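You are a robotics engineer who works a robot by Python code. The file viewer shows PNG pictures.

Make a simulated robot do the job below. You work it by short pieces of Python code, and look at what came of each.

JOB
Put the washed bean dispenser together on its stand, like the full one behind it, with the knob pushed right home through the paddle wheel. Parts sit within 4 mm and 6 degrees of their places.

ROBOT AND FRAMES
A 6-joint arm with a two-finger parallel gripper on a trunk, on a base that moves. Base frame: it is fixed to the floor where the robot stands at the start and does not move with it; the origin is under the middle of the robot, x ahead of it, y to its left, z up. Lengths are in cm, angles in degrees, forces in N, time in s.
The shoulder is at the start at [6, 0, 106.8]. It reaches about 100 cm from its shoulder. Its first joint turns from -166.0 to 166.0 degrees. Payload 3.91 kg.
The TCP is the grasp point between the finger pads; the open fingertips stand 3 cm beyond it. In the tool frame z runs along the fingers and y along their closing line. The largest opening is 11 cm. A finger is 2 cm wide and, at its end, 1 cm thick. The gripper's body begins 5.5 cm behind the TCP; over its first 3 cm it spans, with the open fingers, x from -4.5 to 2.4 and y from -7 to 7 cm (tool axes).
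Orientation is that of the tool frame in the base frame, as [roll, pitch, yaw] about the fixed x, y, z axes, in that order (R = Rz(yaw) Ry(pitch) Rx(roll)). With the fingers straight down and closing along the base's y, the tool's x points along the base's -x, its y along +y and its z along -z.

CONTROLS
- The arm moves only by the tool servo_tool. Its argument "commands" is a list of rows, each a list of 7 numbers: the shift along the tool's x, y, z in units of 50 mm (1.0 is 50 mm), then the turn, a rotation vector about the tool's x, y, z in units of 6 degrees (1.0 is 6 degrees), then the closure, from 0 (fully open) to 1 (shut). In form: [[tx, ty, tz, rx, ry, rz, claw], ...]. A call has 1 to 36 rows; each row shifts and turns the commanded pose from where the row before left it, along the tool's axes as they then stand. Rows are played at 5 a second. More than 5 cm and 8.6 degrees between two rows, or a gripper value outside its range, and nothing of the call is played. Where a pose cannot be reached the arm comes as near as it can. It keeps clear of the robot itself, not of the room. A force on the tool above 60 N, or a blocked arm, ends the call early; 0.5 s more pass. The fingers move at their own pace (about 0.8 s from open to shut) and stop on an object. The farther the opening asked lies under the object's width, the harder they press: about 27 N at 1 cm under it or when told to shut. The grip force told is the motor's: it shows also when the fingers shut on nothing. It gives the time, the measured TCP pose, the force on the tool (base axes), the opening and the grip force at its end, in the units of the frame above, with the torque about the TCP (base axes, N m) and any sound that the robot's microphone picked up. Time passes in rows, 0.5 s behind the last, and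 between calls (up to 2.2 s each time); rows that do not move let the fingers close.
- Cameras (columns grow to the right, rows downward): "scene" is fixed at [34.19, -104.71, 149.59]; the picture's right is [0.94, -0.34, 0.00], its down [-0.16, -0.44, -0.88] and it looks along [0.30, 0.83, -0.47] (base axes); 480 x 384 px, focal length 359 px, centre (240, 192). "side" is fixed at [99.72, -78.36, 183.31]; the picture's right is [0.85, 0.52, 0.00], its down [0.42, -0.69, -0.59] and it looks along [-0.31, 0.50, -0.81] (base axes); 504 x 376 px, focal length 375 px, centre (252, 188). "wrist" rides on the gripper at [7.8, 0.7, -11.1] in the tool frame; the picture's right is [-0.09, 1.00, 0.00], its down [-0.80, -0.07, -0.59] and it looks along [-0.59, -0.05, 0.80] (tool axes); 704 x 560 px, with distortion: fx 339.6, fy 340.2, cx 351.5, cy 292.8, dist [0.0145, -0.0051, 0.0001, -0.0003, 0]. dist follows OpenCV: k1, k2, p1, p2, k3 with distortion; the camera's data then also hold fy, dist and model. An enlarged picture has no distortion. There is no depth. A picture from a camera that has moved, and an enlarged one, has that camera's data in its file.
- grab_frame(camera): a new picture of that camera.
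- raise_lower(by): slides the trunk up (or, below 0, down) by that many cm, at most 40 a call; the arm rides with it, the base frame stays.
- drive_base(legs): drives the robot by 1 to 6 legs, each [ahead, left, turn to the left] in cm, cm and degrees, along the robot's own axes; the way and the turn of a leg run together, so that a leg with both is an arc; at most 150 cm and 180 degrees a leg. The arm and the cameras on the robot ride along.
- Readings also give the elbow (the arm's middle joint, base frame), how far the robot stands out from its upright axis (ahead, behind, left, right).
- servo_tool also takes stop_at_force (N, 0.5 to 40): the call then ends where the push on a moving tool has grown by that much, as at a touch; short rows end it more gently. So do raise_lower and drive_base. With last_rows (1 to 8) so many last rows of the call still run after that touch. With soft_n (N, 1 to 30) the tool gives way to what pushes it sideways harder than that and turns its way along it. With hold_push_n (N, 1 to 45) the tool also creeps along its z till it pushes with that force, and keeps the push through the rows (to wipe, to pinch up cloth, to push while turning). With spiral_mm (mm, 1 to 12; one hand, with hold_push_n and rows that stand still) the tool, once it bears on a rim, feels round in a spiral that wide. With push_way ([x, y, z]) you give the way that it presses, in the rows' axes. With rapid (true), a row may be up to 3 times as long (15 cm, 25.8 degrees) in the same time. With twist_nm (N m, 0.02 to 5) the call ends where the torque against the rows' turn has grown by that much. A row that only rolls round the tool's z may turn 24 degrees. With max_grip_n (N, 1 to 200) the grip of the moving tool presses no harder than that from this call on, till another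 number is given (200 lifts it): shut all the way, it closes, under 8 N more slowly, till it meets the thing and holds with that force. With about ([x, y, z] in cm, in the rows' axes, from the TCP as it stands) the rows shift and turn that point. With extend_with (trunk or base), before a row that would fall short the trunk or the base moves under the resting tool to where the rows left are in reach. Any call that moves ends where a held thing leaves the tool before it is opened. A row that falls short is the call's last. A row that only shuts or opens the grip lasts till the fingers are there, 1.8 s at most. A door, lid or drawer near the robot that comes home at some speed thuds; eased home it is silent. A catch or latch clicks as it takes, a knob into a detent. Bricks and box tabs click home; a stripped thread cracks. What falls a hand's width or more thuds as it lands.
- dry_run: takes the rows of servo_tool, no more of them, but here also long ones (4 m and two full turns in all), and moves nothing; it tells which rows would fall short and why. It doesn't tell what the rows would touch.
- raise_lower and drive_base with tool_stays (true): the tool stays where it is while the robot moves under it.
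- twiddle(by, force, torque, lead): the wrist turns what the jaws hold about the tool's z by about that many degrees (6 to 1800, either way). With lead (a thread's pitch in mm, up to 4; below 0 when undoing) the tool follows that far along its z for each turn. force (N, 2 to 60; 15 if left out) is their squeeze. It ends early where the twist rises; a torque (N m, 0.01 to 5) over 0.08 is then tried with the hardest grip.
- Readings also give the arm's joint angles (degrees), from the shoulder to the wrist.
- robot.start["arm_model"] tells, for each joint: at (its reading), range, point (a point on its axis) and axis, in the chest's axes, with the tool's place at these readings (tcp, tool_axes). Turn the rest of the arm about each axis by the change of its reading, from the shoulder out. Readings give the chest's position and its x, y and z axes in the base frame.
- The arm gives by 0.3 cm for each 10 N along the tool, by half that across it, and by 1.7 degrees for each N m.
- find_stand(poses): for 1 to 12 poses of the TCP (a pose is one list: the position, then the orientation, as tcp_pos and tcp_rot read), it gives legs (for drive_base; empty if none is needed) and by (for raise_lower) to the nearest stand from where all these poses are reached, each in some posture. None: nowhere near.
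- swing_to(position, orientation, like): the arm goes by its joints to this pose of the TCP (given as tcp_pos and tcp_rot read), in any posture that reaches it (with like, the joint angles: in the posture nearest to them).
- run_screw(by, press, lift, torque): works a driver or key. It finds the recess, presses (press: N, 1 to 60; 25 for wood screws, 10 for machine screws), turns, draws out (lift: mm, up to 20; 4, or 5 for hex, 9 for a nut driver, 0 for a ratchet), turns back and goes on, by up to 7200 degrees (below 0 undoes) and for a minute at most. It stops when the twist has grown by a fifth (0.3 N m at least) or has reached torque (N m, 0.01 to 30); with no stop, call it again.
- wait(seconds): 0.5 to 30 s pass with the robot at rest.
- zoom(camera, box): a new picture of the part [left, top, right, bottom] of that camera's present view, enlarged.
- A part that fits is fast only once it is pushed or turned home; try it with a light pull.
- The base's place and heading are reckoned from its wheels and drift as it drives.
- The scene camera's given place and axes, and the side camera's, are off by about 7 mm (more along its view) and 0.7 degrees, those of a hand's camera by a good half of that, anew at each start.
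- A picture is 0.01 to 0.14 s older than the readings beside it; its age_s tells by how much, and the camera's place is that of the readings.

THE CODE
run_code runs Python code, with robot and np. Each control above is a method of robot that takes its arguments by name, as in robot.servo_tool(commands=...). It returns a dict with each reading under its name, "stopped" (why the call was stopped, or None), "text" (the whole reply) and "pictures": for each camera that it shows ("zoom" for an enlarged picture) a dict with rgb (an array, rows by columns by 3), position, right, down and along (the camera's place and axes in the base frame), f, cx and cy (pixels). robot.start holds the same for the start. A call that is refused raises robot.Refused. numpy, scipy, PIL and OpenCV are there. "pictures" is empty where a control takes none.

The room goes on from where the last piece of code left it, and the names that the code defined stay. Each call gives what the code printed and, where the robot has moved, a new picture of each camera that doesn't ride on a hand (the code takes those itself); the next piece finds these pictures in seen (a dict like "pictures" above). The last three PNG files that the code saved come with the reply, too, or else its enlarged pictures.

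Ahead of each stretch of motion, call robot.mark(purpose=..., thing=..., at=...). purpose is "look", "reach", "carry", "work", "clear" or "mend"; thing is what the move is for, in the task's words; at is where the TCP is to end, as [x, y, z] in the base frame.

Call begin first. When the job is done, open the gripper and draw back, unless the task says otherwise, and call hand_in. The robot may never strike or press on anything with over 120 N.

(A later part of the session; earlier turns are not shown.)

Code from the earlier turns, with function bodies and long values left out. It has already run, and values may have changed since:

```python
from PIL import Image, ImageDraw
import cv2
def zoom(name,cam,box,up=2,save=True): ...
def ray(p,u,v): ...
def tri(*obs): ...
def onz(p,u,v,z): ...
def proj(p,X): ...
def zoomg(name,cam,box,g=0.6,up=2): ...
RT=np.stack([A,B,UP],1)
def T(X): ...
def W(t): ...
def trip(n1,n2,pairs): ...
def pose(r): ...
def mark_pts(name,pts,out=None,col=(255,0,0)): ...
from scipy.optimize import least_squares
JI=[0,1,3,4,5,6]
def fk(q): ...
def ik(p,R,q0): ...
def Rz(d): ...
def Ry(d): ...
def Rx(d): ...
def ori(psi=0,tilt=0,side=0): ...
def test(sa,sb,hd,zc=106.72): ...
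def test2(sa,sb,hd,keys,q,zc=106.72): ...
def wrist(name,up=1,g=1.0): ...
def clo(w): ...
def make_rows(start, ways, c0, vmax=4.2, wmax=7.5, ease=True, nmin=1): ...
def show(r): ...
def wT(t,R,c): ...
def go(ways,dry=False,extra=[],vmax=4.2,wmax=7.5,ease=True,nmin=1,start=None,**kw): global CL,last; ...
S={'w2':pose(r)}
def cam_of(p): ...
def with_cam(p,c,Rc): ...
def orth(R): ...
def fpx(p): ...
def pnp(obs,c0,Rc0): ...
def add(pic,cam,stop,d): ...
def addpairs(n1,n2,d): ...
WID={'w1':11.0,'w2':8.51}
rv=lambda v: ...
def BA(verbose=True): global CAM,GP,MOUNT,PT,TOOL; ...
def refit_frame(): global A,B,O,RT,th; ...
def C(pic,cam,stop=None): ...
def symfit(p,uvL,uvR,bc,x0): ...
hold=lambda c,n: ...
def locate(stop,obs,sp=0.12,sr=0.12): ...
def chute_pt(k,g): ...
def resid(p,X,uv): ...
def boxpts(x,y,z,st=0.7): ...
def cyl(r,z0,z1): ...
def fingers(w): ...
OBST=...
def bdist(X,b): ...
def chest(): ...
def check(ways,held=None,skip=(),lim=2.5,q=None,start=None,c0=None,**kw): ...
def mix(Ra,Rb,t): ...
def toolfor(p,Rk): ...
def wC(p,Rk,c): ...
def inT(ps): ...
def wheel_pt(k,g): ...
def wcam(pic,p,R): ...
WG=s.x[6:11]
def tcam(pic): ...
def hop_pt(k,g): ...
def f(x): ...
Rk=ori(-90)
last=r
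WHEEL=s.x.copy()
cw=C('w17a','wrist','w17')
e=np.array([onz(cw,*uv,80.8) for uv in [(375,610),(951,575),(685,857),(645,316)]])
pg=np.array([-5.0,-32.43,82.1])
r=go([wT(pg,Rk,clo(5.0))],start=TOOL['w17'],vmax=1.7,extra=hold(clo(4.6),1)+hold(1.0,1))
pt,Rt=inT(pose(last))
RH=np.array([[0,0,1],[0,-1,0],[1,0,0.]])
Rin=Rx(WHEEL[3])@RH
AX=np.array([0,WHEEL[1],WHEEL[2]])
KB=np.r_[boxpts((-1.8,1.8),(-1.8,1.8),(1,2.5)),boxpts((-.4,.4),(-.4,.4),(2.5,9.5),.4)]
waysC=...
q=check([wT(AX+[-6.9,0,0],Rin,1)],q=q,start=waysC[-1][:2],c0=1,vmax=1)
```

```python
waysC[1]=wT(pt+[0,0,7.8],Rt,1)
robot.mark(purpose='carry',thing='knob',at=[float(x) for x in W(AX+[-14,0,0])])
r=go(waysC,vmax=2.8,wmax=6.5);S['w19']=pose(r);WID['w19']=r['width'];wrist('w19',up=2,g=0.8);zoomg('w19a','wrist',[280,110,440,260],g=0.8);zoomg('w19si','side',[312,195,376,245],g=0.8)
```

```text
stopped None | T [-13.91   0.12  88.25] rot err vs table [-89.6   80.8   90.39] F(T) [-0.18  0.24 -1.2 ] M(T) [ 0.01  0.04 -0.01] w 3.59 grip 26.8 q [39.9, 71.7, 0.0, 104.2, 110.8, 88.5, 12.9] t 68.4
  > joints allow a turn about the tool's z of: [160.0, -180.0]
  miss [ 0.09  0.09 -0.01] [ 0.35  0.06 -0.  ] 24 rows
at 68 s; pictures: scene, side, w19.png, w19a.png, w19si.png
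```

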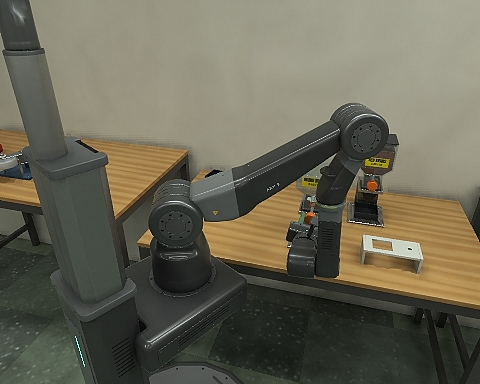

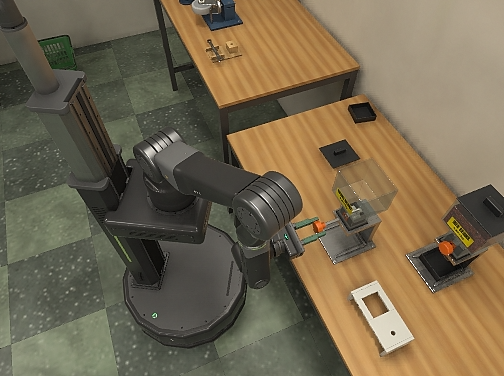

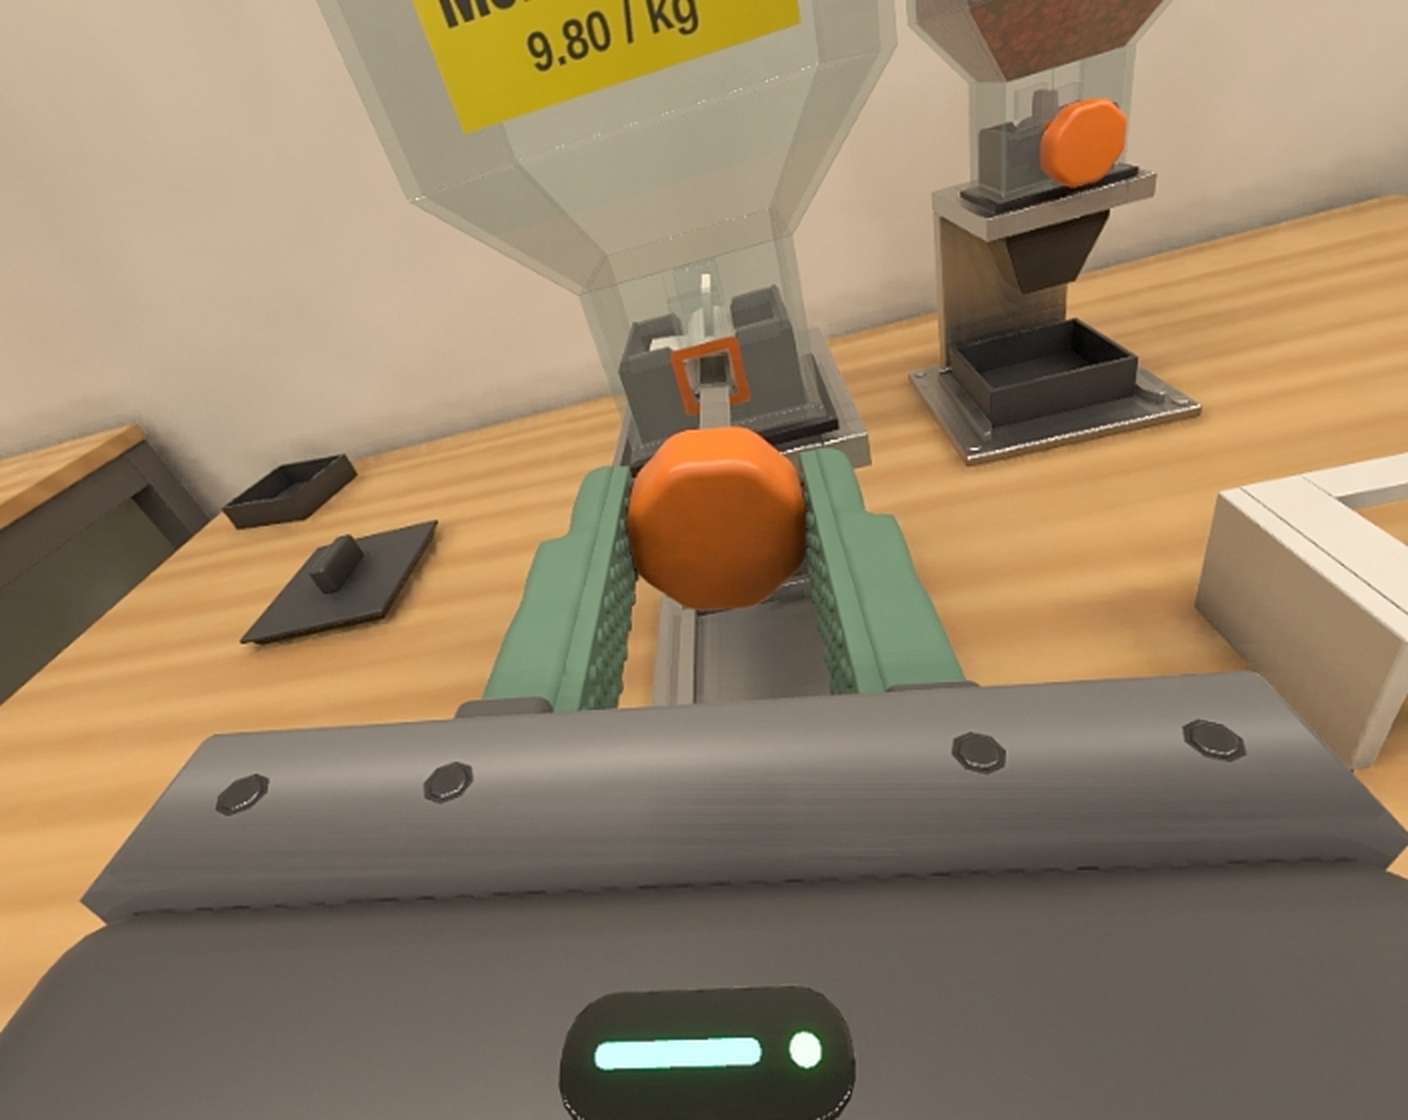

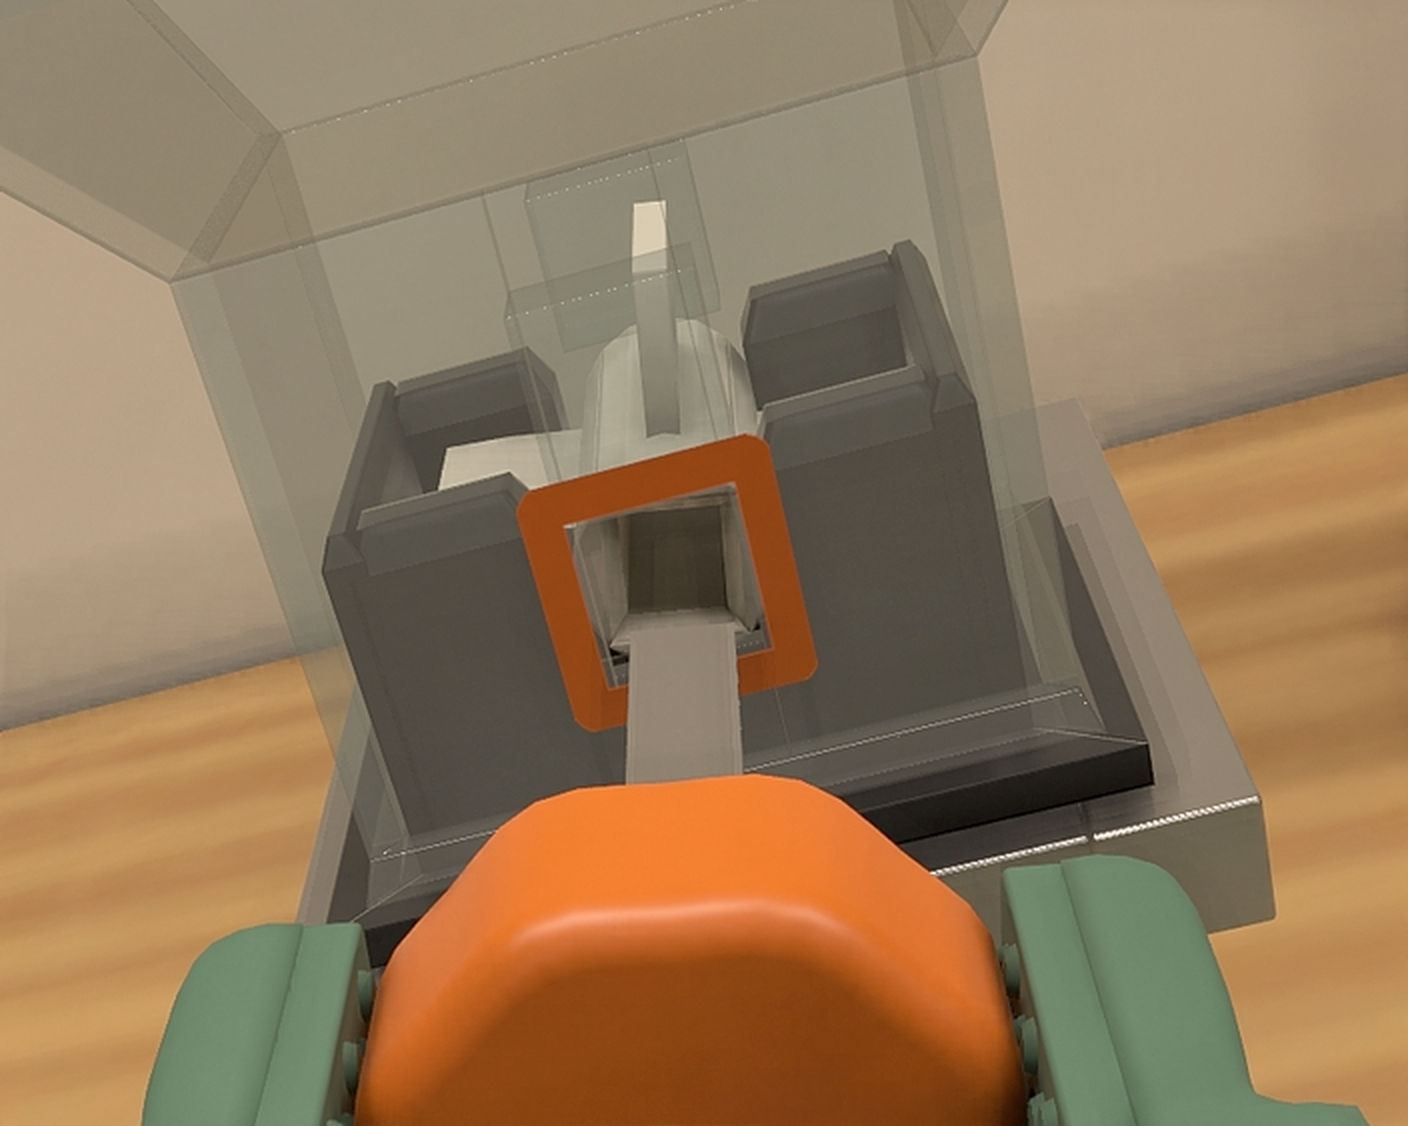

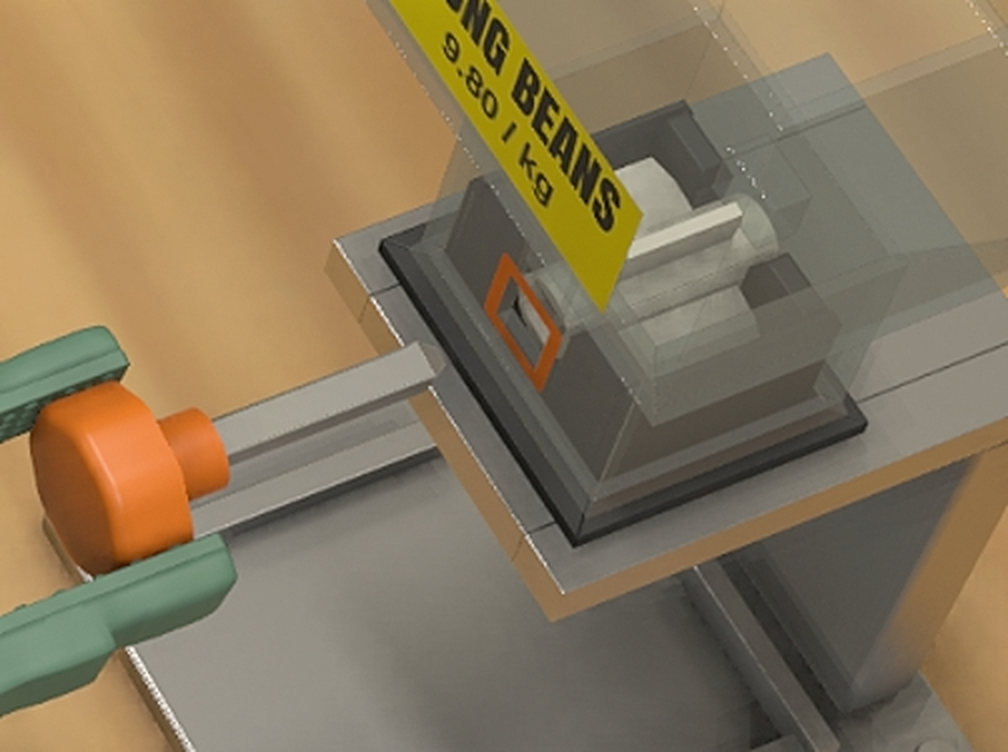

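```python
ci=C('w19si','side');cs=C('w17sc','scene');pt,Rt=inT(S['w19'])
st_a=[(T(PT['top_FR']),(1260,798)),(T(PT['top_BR']),(1078,397))]
st_b=[(T(PT[k]),uv) for k,uv in {'f_topFL':(986,222),'f_topFR':(1157,173),'rk_BL':(1220,495),'l_FL':(241,640),'l_BR':(438,521),'f_labBL':None,'f_trFL':(991,390),'f_trBR':None}.items() if uv]
oww=[(('h45',-1,1,-1),(610,645)),(('h45',-1,-1,-1),(752,631)),(('top',1,1,0),(634,203)),(('top',1,-1,0),(666,201)),(('side',1,1,1),(447,447))]
owf=[(cs,('top',1,1,0),(546,114)),(cs,('top',1,-1,0),(574,119)),(cs,('side',1,1,1),(312,225)),(cs,('side',1,-1,1),(711,335)),(cs,('h45',-1,1,-1),(405,489)),(cs,('h45',-1,-1,-1),(516,519)),(ci,('top',1,1,0),(735,202)),(ci,('top',1,-1,0),(743,216)),(ci,('side',1,1,1),(652,157))]
def f(x):
    p,R=pt+x[:3],rv(x[3:6])@Rt;ca,cb=wcam('w19a',p,R),wcam('w19',p,R);wp=lambda k:x[6:9]+Rx(x[9])@wheel_pt(k,WG);h=x[13]
    e=x[10:13];L=p+R@(e+[h,-h,0]);Rr=p+R@(e+[h,h,0])
    return np.concatenate([resid(ca,X,uv)/0.03 for X,uv in st_a]+[resid(cb,X,uv)/0.12 for X,uv in st_b]+[resid(ca,wp(k),uv)/0.02 for k,uv in oww]+[resid(c_,wp(k),uv)/0.035 for c_,k,uv in owf]+[resid(ca,L,(633,629))/0.015,resid(ca,Rr,(734,624))/0.015,resid(ci,L,(417,341))/0.035,resid(ci,Rr,(433,375))/0.035,x[:3]/0.12,x[3:6]/0.15])
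s=least_squares(f,np.r_[np.zeros(6),WHEEL,0,0,9,0.4],loss='soft_l1');x=s.x;print('tool d',x[:6],'wheel',x[6:10],'shaft end in tool',x[10:],np.abs(s.fun).max())
pt,Rt=pt+x[:3],rv(x[3:6])@Rt;TOOL['w19']=(W(pt),RT@Rt);WHEEL=x[6:10].copy();SE=x[10:13].copy();print('shaft end T',pt+Rt@SE,'tool z',Rt[:,2],'roll',np.degrees(np.arctan2(-Rt[1,0],Rt[2,0])))
ca=wcam('w19a',pt,Rt);print('hole',tri((ca,669,586),(ci,523,323),(cs,468,474)))
tc=tcam('w19a');print('head centre x:',onz(tc,690,780,2.35),onz(tc,690,912,1.05))
def ony(p,u,v,b): o,d=ray(p,u,v);return o+d*(b-o[1])/d[1]
print('tip',ony(ci,445,360,0.05),'collar end',ony(ci,213,447,0.05),'shaft root top',ony(ci,216,421,0.37))
```

```text
tool d [-0.06 -0.17  0.09  0.03 -0.08  0.  ] wheel [ 0.08  0.03 88.27  8.94] shaft end in tool [0.08 0.03 8.7  0.39] 1.4274230934312997
shaft end T [-5.26 -0.09 88.41] tool z [1. 0. 0.] roll 9.234738336990548
hole (array([-2.8 ,  0.06, 88.27]), np.float64(0.021195801866932106))
head centre x: [1.95 0.14 2.35] [1.81 0.12 1.05]
tip [-4.51  0.05 87.96] collar end [-9.77  0.05 88.05] shaft root top [-9.59  0.37 88.43]
at 68 s; pictures: none, as the robot has not moved
```

```python
Rin=Rx(WHEEL[3])@RH;off=Rin@np.r_[SE[:2],0]*0.8;AX=np.array([0,WHEEL[1],WHEEL[2]])-off;print(AX)
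robot.mark(purpose='work',thing='knob',at=[float(x) for x in W(AX+[-6.9,0,0])])
r=go([wT(AX+[-12.9,0,0],Rin,1),wT(AX+[-6.75,0,0],Rin,1)],start=TOOL['w19'],vmax=0.45,stop_at_force=8)
S['w20']=pose(r);WID['w20']=r['width'];zoomg('w20si','side',[322,193,380,238],g=0.8);zoomg('w20a','wrist',[270,130,450,310],g=0.8)
```

```text
[ 0.    0.07 88.21]
stopped None | T [-6.74 -0.01 88.2 ] rot err vs table [-90.3   81.3   89.79] F(T) [-0.34  0.13 -1.2 ] M(T) [-0.02  0.01  0.02] w 3.59 grip 26.9 q [30.2, 71.1, 0.0, 99.6, 120.1, 85.4, 16.7] t 72.5
  > joints allow a turn about the tool's z of: [150.0, -180.0]
  miss [ 0.01 -0.07 -0.01] [-0.24 -0.05  0.09] 18 rows
at 72 s; pictures: scene, side, w20si.png, w20a.png
```

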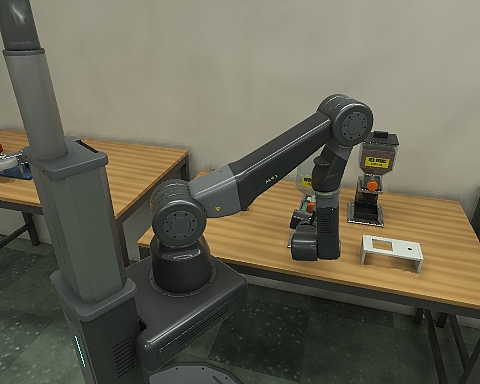

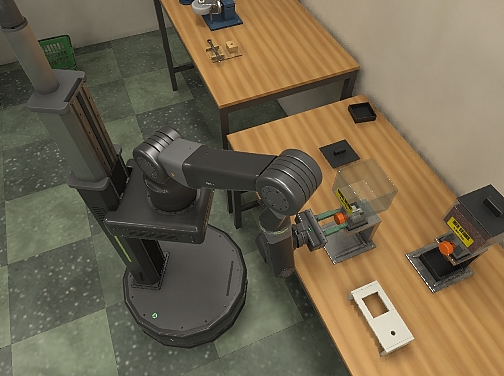

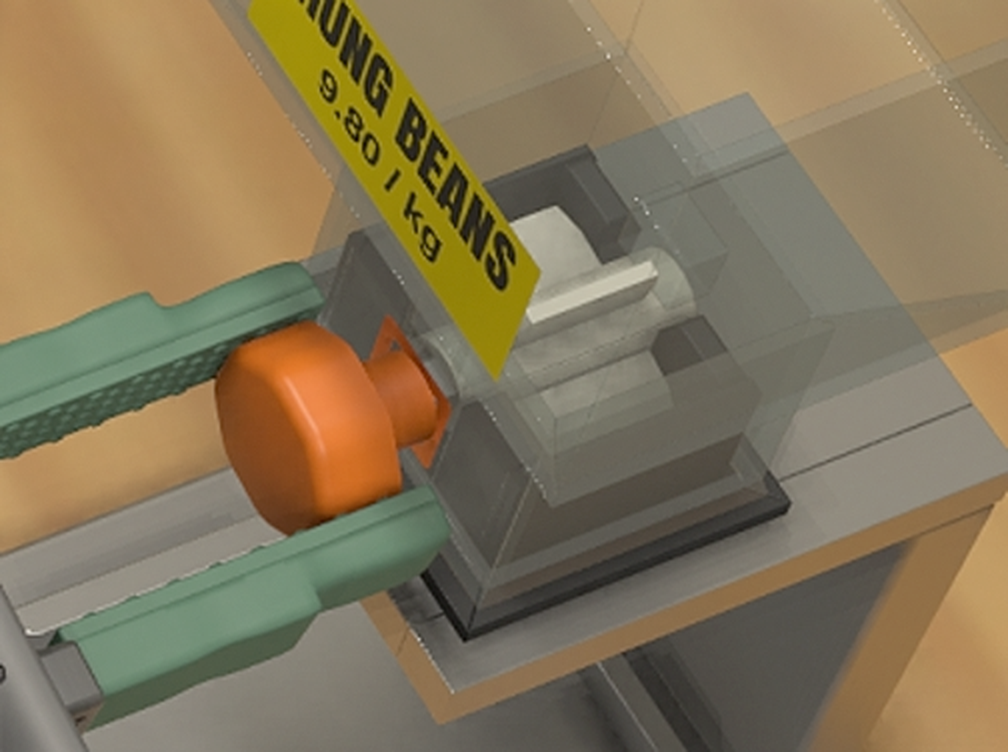

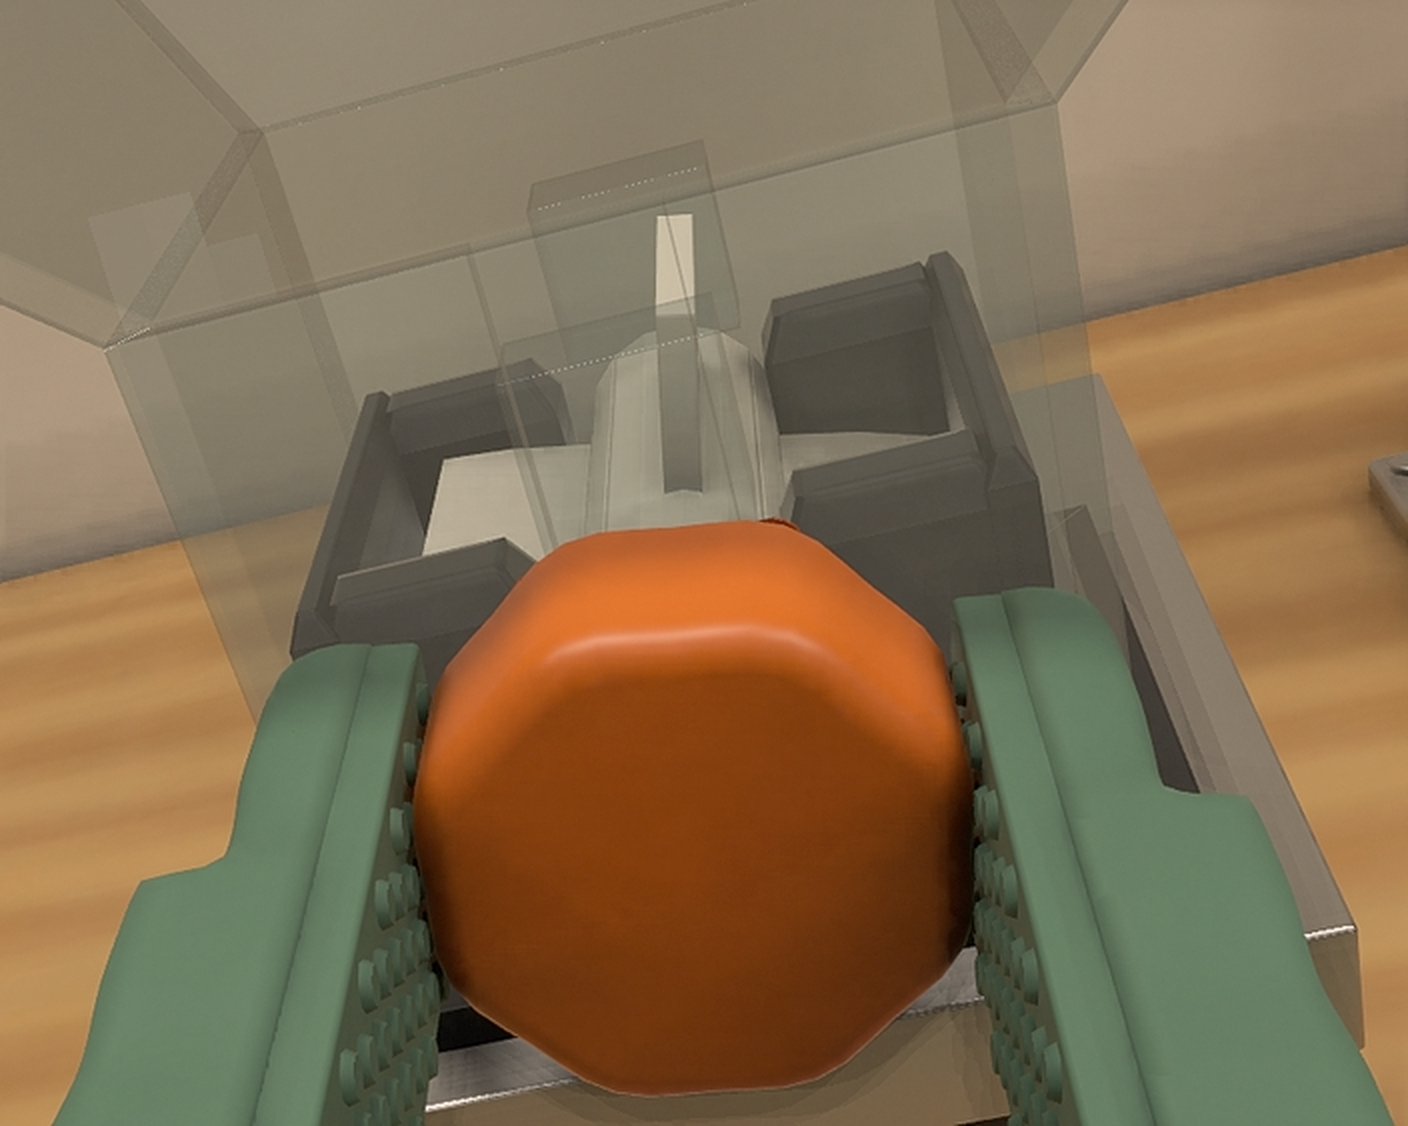

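```python
robot.mark(purpose='work',thing='knob',at=[float(x) for x in W(AX+[-6.6,0,0])])
rows=[[0,0,0.04/5,0,0,-WHEEL[3]/6/3,1.0]]*3+[[0,0,0.12/5,0,0,0,1.0]]*7
r=robot.servo_tool(commands=rows,stop_at_force=12);last=r;show(r)
S['w21']=pose(r);WID['w21']=r['width'];zoomg('w21si','side',[322,193,380,238],g=0.8);zoomg('w21a','wrist',[270,130,450,310],g=0.8)
```

```text
stopped stopped in row 9: the force on the tool changed by as much as was asked; the commanded pose now lies on the row's line, as far along as the tool got | T [-6.64  0.12 88.19] rot err vs table [  76.4    89.4  -103.81] F(T) [-5.5   0.08  0.2 ] M(T) [0.02 0.01 0.01] w 3.59 grip 27.2 q [30.0, 71.0, 0.0, 99.7, 120.4, 85.1, 7.5] t 74.7
  > joints allow a turn about the tool's z of: [160.0, -180.0]
  > stopped in row 9: the force on the tool changed by as much as was asked; the commanded pose now lies on the row's line, as far along as the tool got
at 75 s; pictures: scene, side, w21si.png, w21a.png
```

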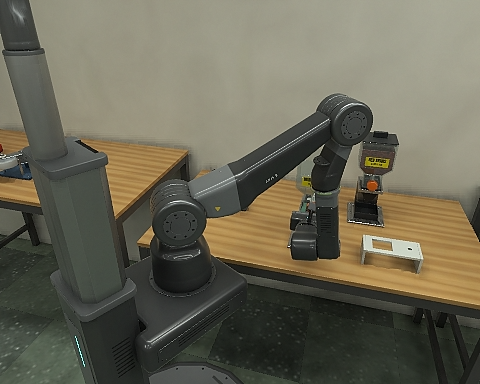

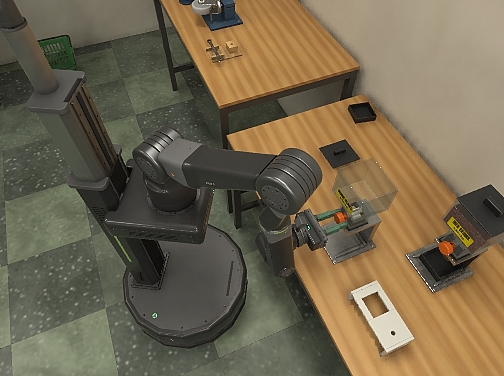

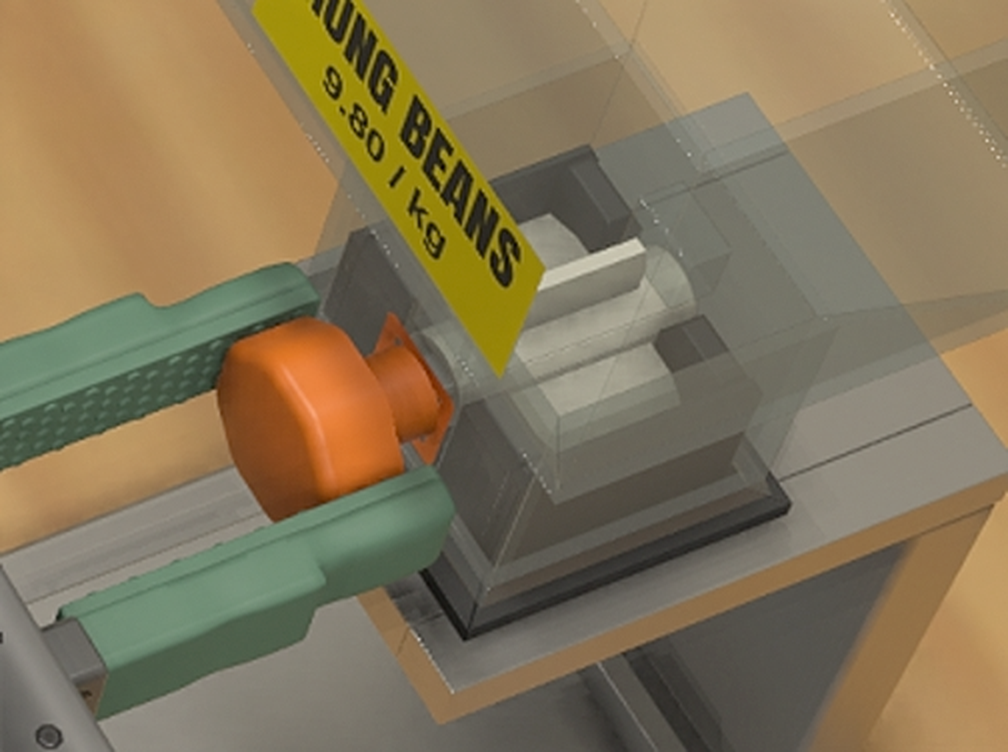

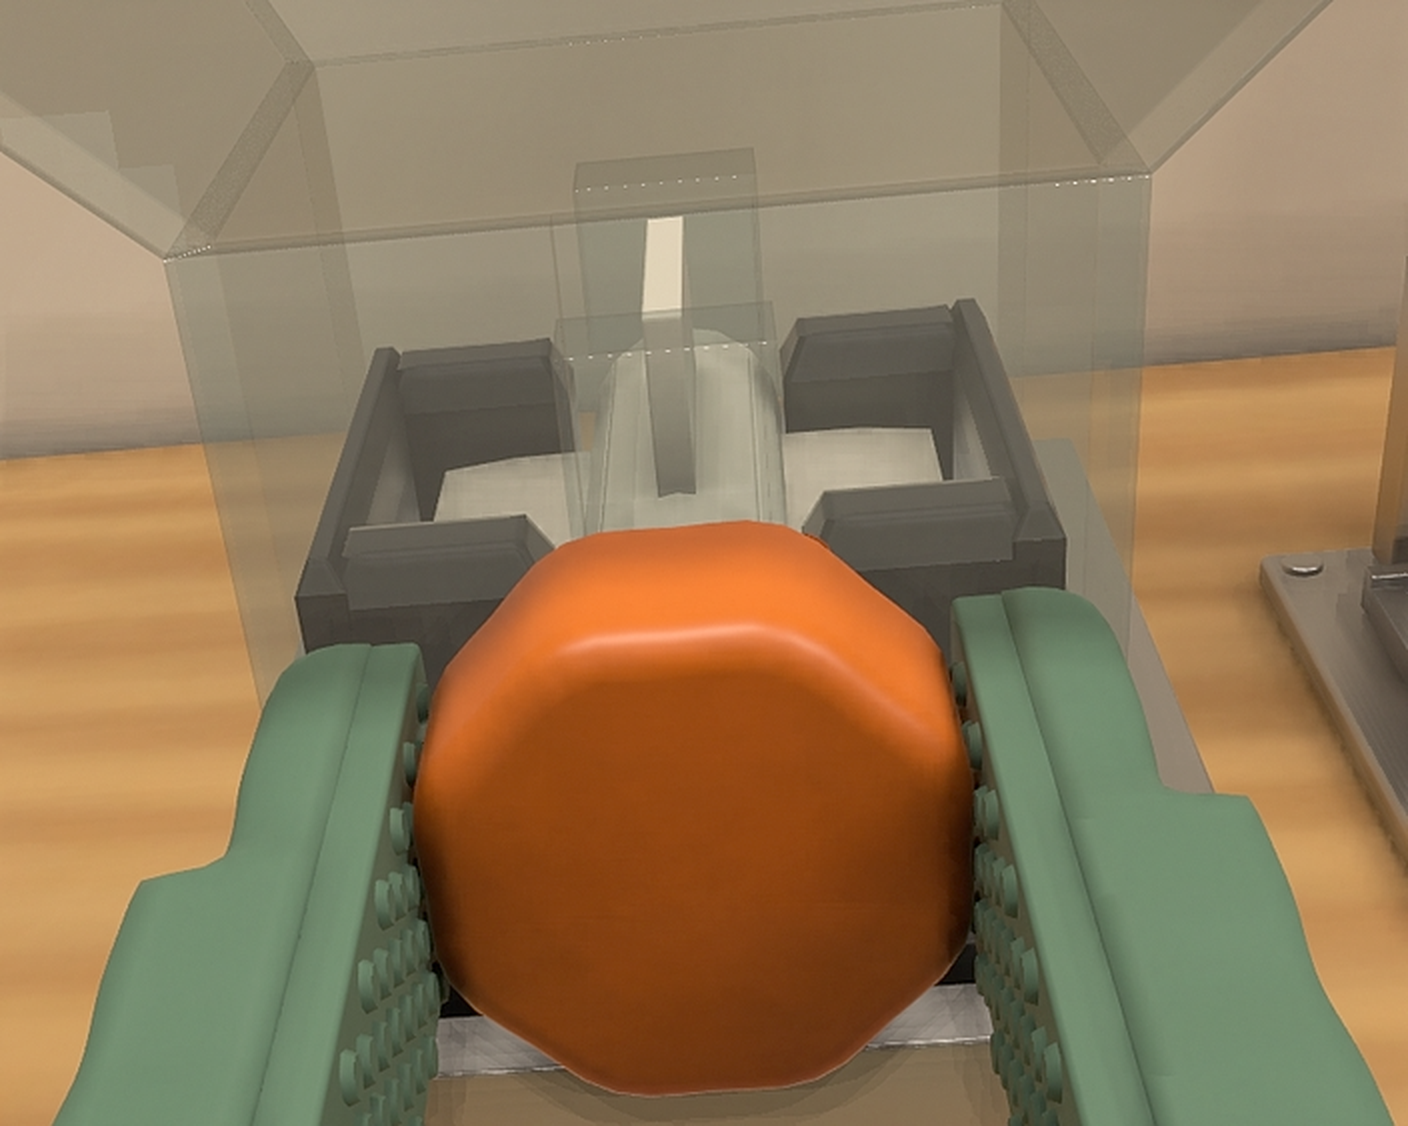

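```python
OBST['knob']=((-5.8,-2.8),(-1.9,1.9),(86.3,90.2))
def jways(q0,q1,n,c0,c1):
    cc,Rc=chest();out=[]
    for t in np.linspace(0,1,n+1)[1:]:
        p,R,_=fk(q0+(q1-q0)*t);out.append((Rc@p+cc,Rc@R,c0+(c1-c0)*t))
    return out
def ikT(p,R,q0):
    cc,Rc=chest();return ik(Rc.T@(W(p)-cc),Rc.T@RT@R,np.array(q0,float))
pt,Rt=inT(pose(last));LD=np.array([17.83,32.65,73.3]);qn=np.array(last['joint angles'])[JI]
pa=pt+[-5,0,0.3];qa,_=ikT(pa,Rt,qn);qb,_=ikT(LD+[-1,0,13],ori(),[-40,70,50,0,54,10]);print(qa,qb)
for w_ in jways(qa,qb,8,0,0): print(T(w_[0]),RT.T@w_[1][:,2])
```

```text
[ 36.87  71.18 103.31 113.93  87.67   4.43] [-39.18  63.63  58.88  -0.03  57.44   9.9 ]
[-8.25  7.21 87.04] [ 0.92  0.38 -0.07]
[-6.72 13.13 85.05] [ 0.71  0.68 -0.19]
[-5.87 17.25 82.87] [ 0.42  0.84 -0.35]
[-4.43 19.69 80.97] [ 0.12  0.84 -0.53]
[-1.45 21.24 79.9 ] [-0.1   0.7  -0.71]
[ 3.45 23.1  80.18] [-0.2   0.47 -0.86]
[ 9.89 26.57 82.23] [-0.16  0.21 -0.96]
[16.83 32.65 86.3 ] [-0.  0. -1.]
at 75 s; pictures: none, as the robot has not moved
```

```python
J=jways(qa,qb,8,0,0);Rj=[RT.T@w_[1] for w_ in J]
waysL=[wT(pt+[-4,0,0],Rt,clo(5.2)),wT((-12.5,7,89.5),Rj[0],clo(5)),wT((-10,18,90),Rj[2],clo(4.5)),wT((-1,26,89),Rj[4],clo(4)),wT((11,31,86.5),Rj[6],clo(3.8)),wT(LD+[0,0,8.5],ori(),clo(3.8))]
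q=check(waysL,c0=clo(5.2),vmax=4,wmax=7.5,lim=3)
print(robot.dry_run(commands=make_rows(pose(last),waysL,clo(5.2),4,7.5))['text'])
```

```text
28 rows; close: {('fing', 'plF'): (1.76, 0), ('fing', 'plL'): (1.76, 0), ('fing', 'plR'): (1.83, 0), ('fing', 'chute'): (2.43, 0), ('fing', 'flange'): (1.88, 0), ('fing', 'neck'): (1.93, 0), ('fing', 'knob'): (0.65, 0), ('body', 'hF'): (1.53, 11), ('body', 'hL'): (1.53, 11), ('body', 'funnel'): (2.84, 11), ('wrist', 'hF'): (-0.14, 15), ('wrist', 'hL'): (-0.15, 14), ('wrist', 'funnel'): (0.32, 14), ('wrist', 'hR'): (2.22, 13), ('arm', 'hF'): (1.09, 14), ('arm', 'hL'): (1.09, 14), ('wrist', 'hB'): (-0.14, 17)} 
  q end [-39.  69.  56.  -0.  55.  10.] max step [4. 3. 3. 7. 3. 2.] min|J5| 55.0 ik err 0.0
every row is in reach
at 75 s; pictures: scene, side
```

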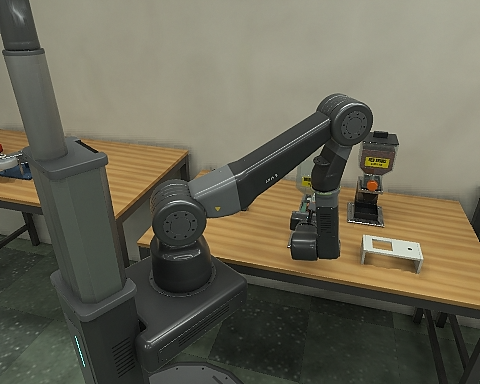

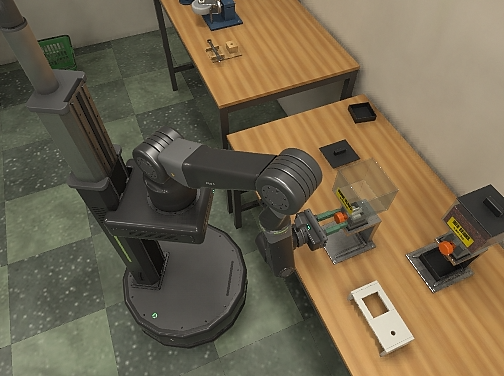

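```python
def wW(wc,R,c): return wT(np.array(wc)+20.5*R[:,2],R,c)
waysL=[wT(pt+[-4,0,0],Rt,clo(5.2)),wW((-32.5,0.5,91),Rj[0],clo(5)),wW((-26,7,99),Rj[2],clo(4.5)),wW((-14,17,105),Rj[4],clo(4)),wW((5,28,105.5),Rj[6],clo(3.8)),wT(LD+[0,0,8.5],ori(),clo(3.8))]
for w_ in waysL: print(T(w_[0]))
q=check(waysL,c0=clo(5.2),vmax=4,wmax=7.5,lim=5)
print(robot.dry_run(commands=make_rows(pose(last),waysL,clo(5.2),4,7.5))['text'])
```

```text
[-10.64   0.12  88.19]
[-13.62   8.36  89.56]
[-17.47  24.24  91.89]
[-16.03  31.36  90.51]
[ 1.66 32.4  85.76]
[17.83 32.65 81.8 ]
29 rows; close: {('fing', 'plF'): (1.76, 0), ('fing', 'plL'): (1.76, 0), ('fing', 'plR'): (1.83, 0), ('fing', 'chute'): (2.42, 0), ('fing', 'flange'): (1.88, 0), ('fing', 'wheelin'): (4.09, 0), ('fing', 'neck'): (1.92, 0), ('fing', 'funnel'): (3.83, 0), ('fing', 'knob'): (0.63, 0), ('fing', 'lid'): (3.3, 28)} 
  q end [-39.  69.  56.  -0.  55.  10.] max step [5. 4. 6. 7. 2. 2.] min|J5| 53.0 ik err 0.0
every row is in reach
at 75 s; pictures: scene, side
```

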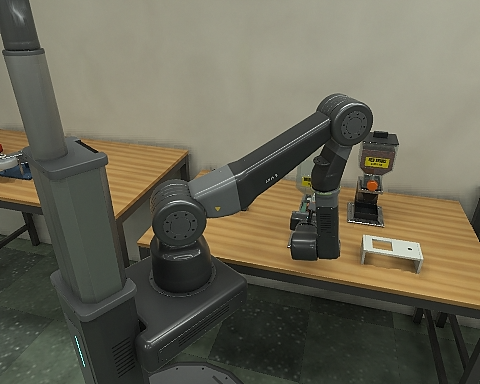

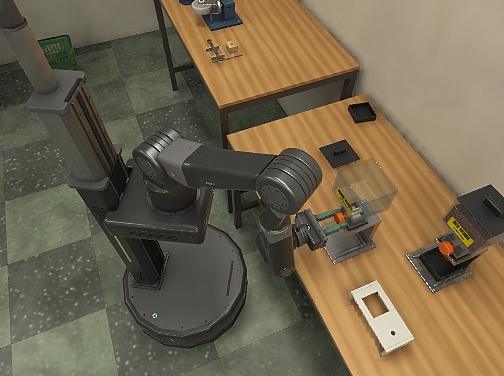

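```python
robot.mark(purpose='clear',thing='knob',at=[float(x) for x in waysL[0][0]])
rows=hold(clo(5.2),1)+[[0,0,-x/5,0,0,0,clo(5.2)] for x in(1.0,1.8,1.4)]
r=robot.servo_tool(commands=rows);last=r;CL=clo(5.2);show(r)
S['w22']=pose(r);WID['w22']=r['width'];zoomg('w22si','side',[330,196,380,234],g=0.8);zoomg('w22a','wrist',[270,110,450,290],g=0.8);zoomg('fu2si','side',[432,228,482,266],g=0.8)
```

```text
stopped None | T [-10.9   -0.17  87.95] rot err vs table [  70.3    89.7  -109.71] F(T) [ 0.62 -1.03  0.4 ] M(T) [0.   0.03 0.  ] w 5.16 grip 0.1 q [35.7, 71.6, 0.0, 102.1, 114.9, 87.2, 5.3] t 76.6
  > joints allow a turn about the tool's z of: [160.0, -170.0]
at 77 s; pictures: scene, side, w22si.png, w22a.png, fu2si.png
```

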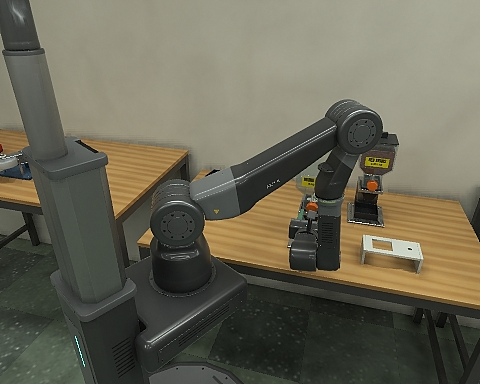

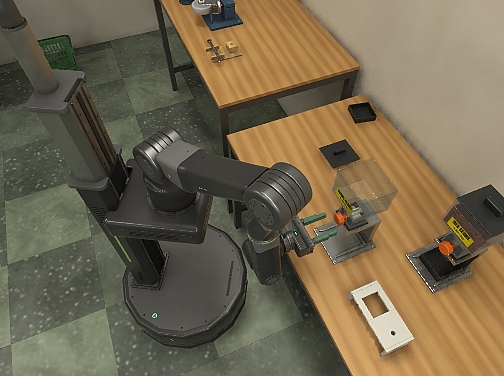

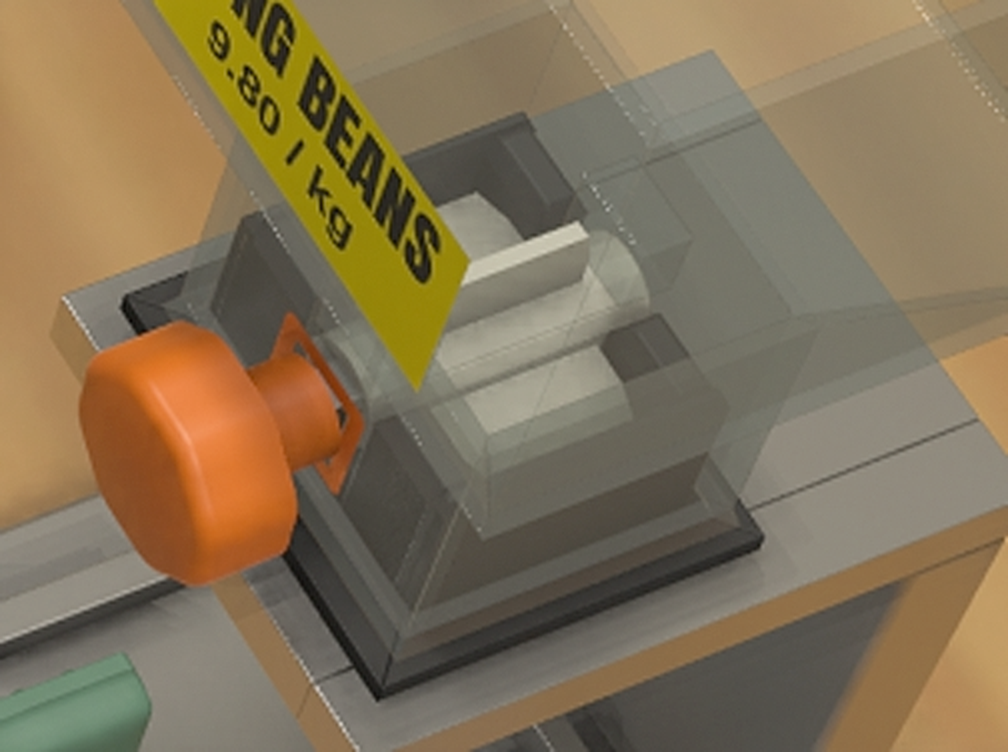

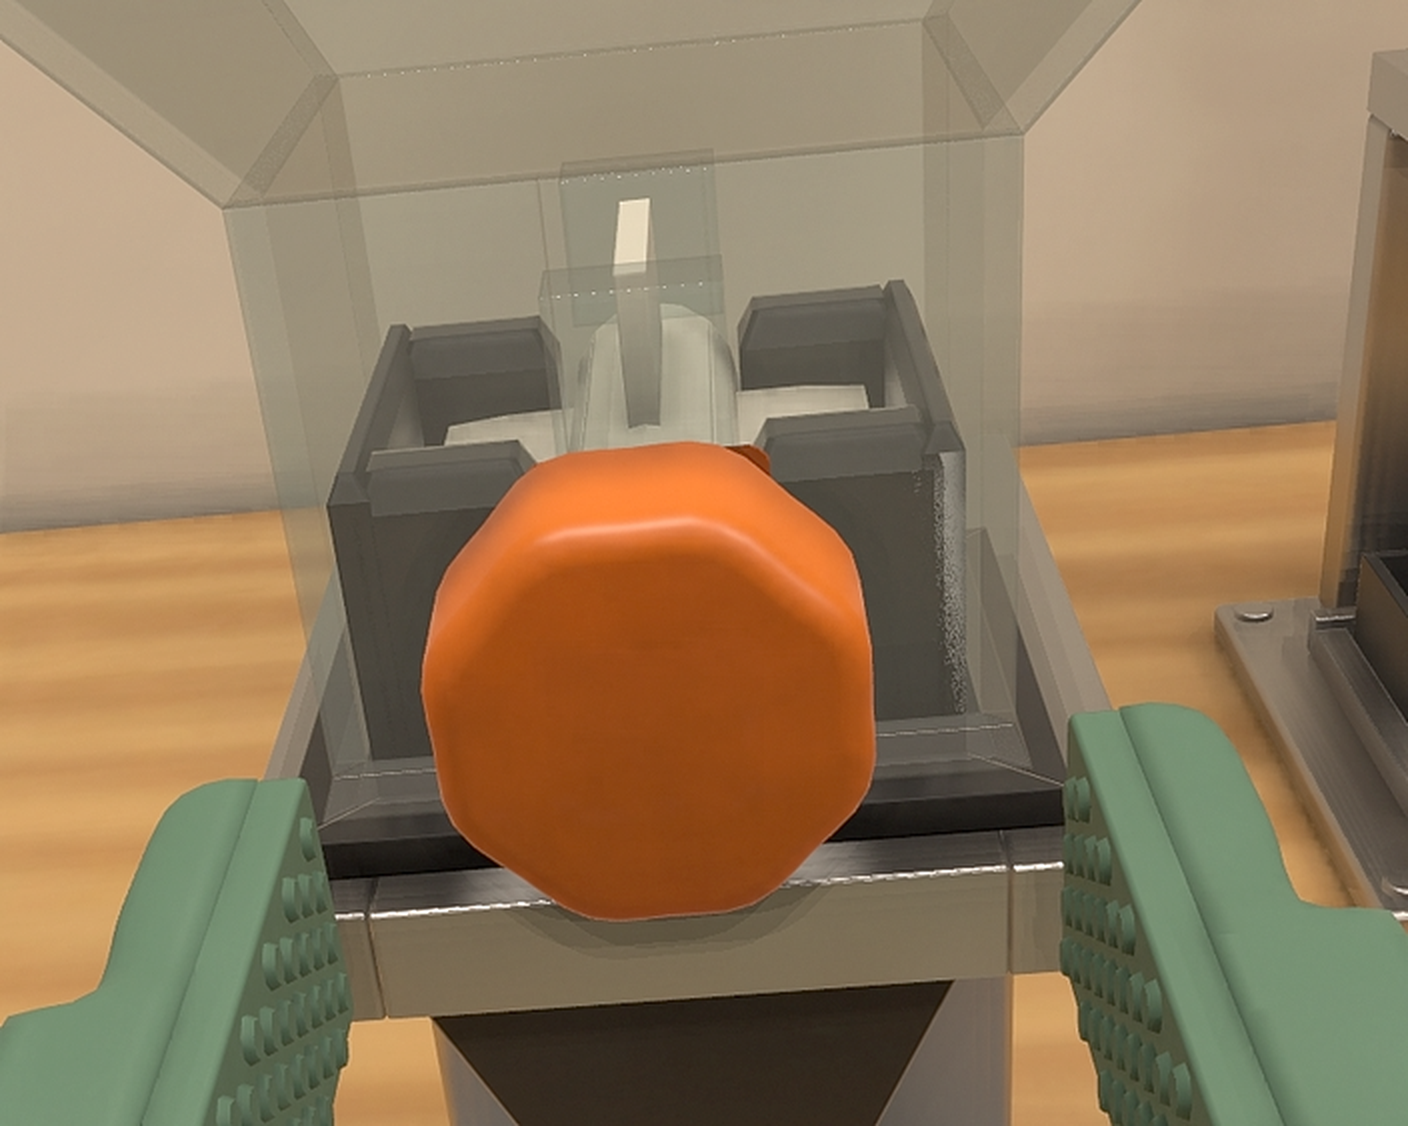

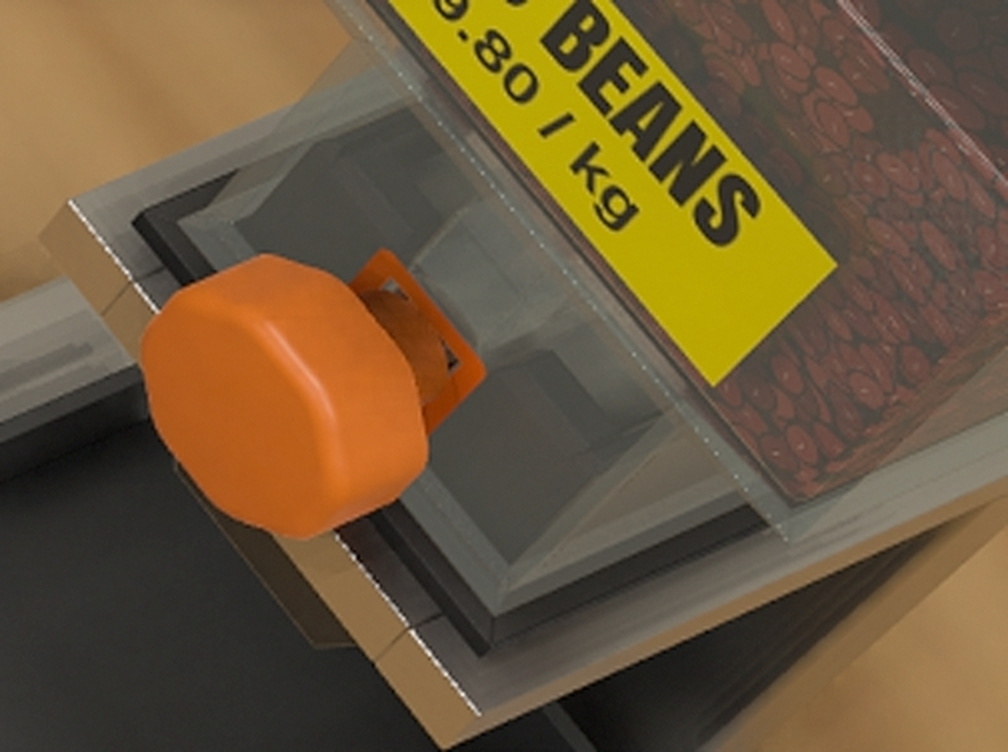

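```python
locate('w22',[('w22a',(-3.97,3.0,85.65),(371,914)),('w22a',(-3.97,-3.0,85.65),(1009,868)),('w22a',(16.48,-13.78,72.98),(1395,888)),('w22a',(30.48,-13.78,72.98),(1254,612))])
ang=np.radians(22.5+45*np.arange(8));KP=np.array([[x,r_*np.cos(t),r_*np.sin(t)] for t in ang for x,r_ in[(0,1.75),(0.06,1.87),(0.2,1.93),(1.3,1.93),(1.44,1.87),(1.5,1.75)]])
def orange(pic,box):
    im=np.array(Image.open(pic+'.png').convert('RGB')).astype(float);m=(im[...,0]-im[...,1]>50)&(im[...,2]<0.5*im[...,0])&(im[...,1]<0.68*im[...,0])
    mm=np.zeros_like(m);mm[box[1]:box[3],box[0]:box[2]]=1;m=cv2.morphologyEx((m&mm).astype(np.uint8),cv2.MORPH_OPEN,np.ones((7,7)));n,l,st,_=cv2.connectedComponentsWithStats(m);k=1+st[1:,4].argmax();return np.argwhere(l==k)[:,::-1]
def supp(cam,pts,angs):
    D=np.stack([np.cos(np.radians(angs)),np.sin(np.radians(angs))]);sv=(pts@D).max(0)
    return lambda x:((proj(cam,x[:3]+KP@Rx(x[3] if len(x)>3 else 0).T)@D).max(0)-sv)/fpx(cam)*np.linalg.norm(x[:3]-cam['position'])
f1=supp(C('w22si','side'),orange('w22si',(50,300,300,600)),np.arange(80,250,10));f2=supp(C('w22a','wrist','w22'),orange('w22a',(400,400,900,950)),np.arange(0,260,10))
s=least_squares(lambda x:np.r_[f1(x),f2(x)],[-5.7,0,88.2,0]);print('mine',s.x,np.abs(s.fun).max())
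g1=supp(C('fu2si','side'),orange('fu2si',(100,240,430,560)),np.arange(70,250,10));g2=supp(C('full_sc','scene'),orange('full_sc',(370,350,590,545)),np.arange(-30,200,10))
s=least_squares(lambda x:np.r_[g1(x),g2(x)],[17,-20,88.2,0]);print('full',s.x-[22.98,-19.99,0,0],np.abs(s.fun).max())
ci=C('w22si','side');cf=C('fu2si','side')
print('frame top corners mine',onz(ci,290,312,89.3),onz(ci,364,417,89.3),'full',onz(cf,384,249,89.3)-[22.98,-19.99,0],onz(cf,487,371,89.3)-[22.98,-19.99,0])
print('flange mine',onz(ci,122,298,86.07),onz(ci,382,691,86.07),onz(ci,763,536,86.07),'full',onz(cf,132,218,86.07)-[22.98,-19.99,0],onz(cf,492,644,86.07)-[22.98,-19.99,0])
print('plate mine',onz(ci,63,297,85.65),'full',onz(cf,71,201,85.65)-[22.98,-19.99,0],onz(cf,480,715,85.65)-[22.98,-19.99,0])
```

```text
w22 tool T [-10.96  -0.23  88.13] rot [ 85.87  89.53 -94.11] vs reading [-0.06 -0.06  0.18] res 0.15
mine [-5.67  0.11 88.15 -0.76] 0.06684397364873564
full [-5.93  0.01 88.31  0.3 ] 0.07215249415315425
frame top corners mine [-2.76  1.12 89.3 ] [-2.7  -0.91 89.3 ] full [-2.93  1.06 89.3 ] [-2.9  -1.05 89.3 ]
flange mine [-3.37  3.87 86.07] [-3.33 -3.72 86.07] [ 3.45 -3.65 86.07] full [-3.59  3.76 86.07] [-3.34 -3.77 86.07]
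plate mine [-4.01  4.45 85.65] full [-3.93  4.46 85.65] [-3.95 -4.49 85.65]
at 77 s; pictures: none, as the robot has not moved
```

```python
robot.mark(purpose='reach',thing='lid',at=[float(x) for x in W(LD+[0,0,3.5])])
q=check(waysL[1:],vmax=4,wmax=7.5,lim=4)
r=go(waysL[1:],vmax=4,wmax=7.5);S['w23']=pose(r);WID['w23']=r['width'];wrist('w23',up=2,g=0.7);zoomg('w23sc','scene',[290,182,338,222],g=0.8)
```

```text
28 rows; close: {('fing', 'knob'): (2.26, 0), ('fing', 'lid'): (3.3, 27)} 
  q end [-39.  69.  56.  -0.  55.  10.] max step [5. 4. 6. 7. 2. 2.] min|J5| 53.0 ik err 0.0
stopped None | T [18.1  32.65 81.95] rot err vs table [-0.2  -0.1  -0.11] F(T) [-0.26  0.18  0.1 ] M(T) [ 0.01 -0.01 -0.05] w 3.75 grip 0.0 q [-38.9, 68.9, 0.0, 55.4, -0.3, 55.5, 9.9] t 83.4
  > joints allow a turn about the tool's z of: [160.0, -180.0]
  miss [0.27 0.   0.15] [-0.2  -0.1  -0.11] 28 rows
at 83 s; pictures: scene, side, w23.png, w23sc.png
```

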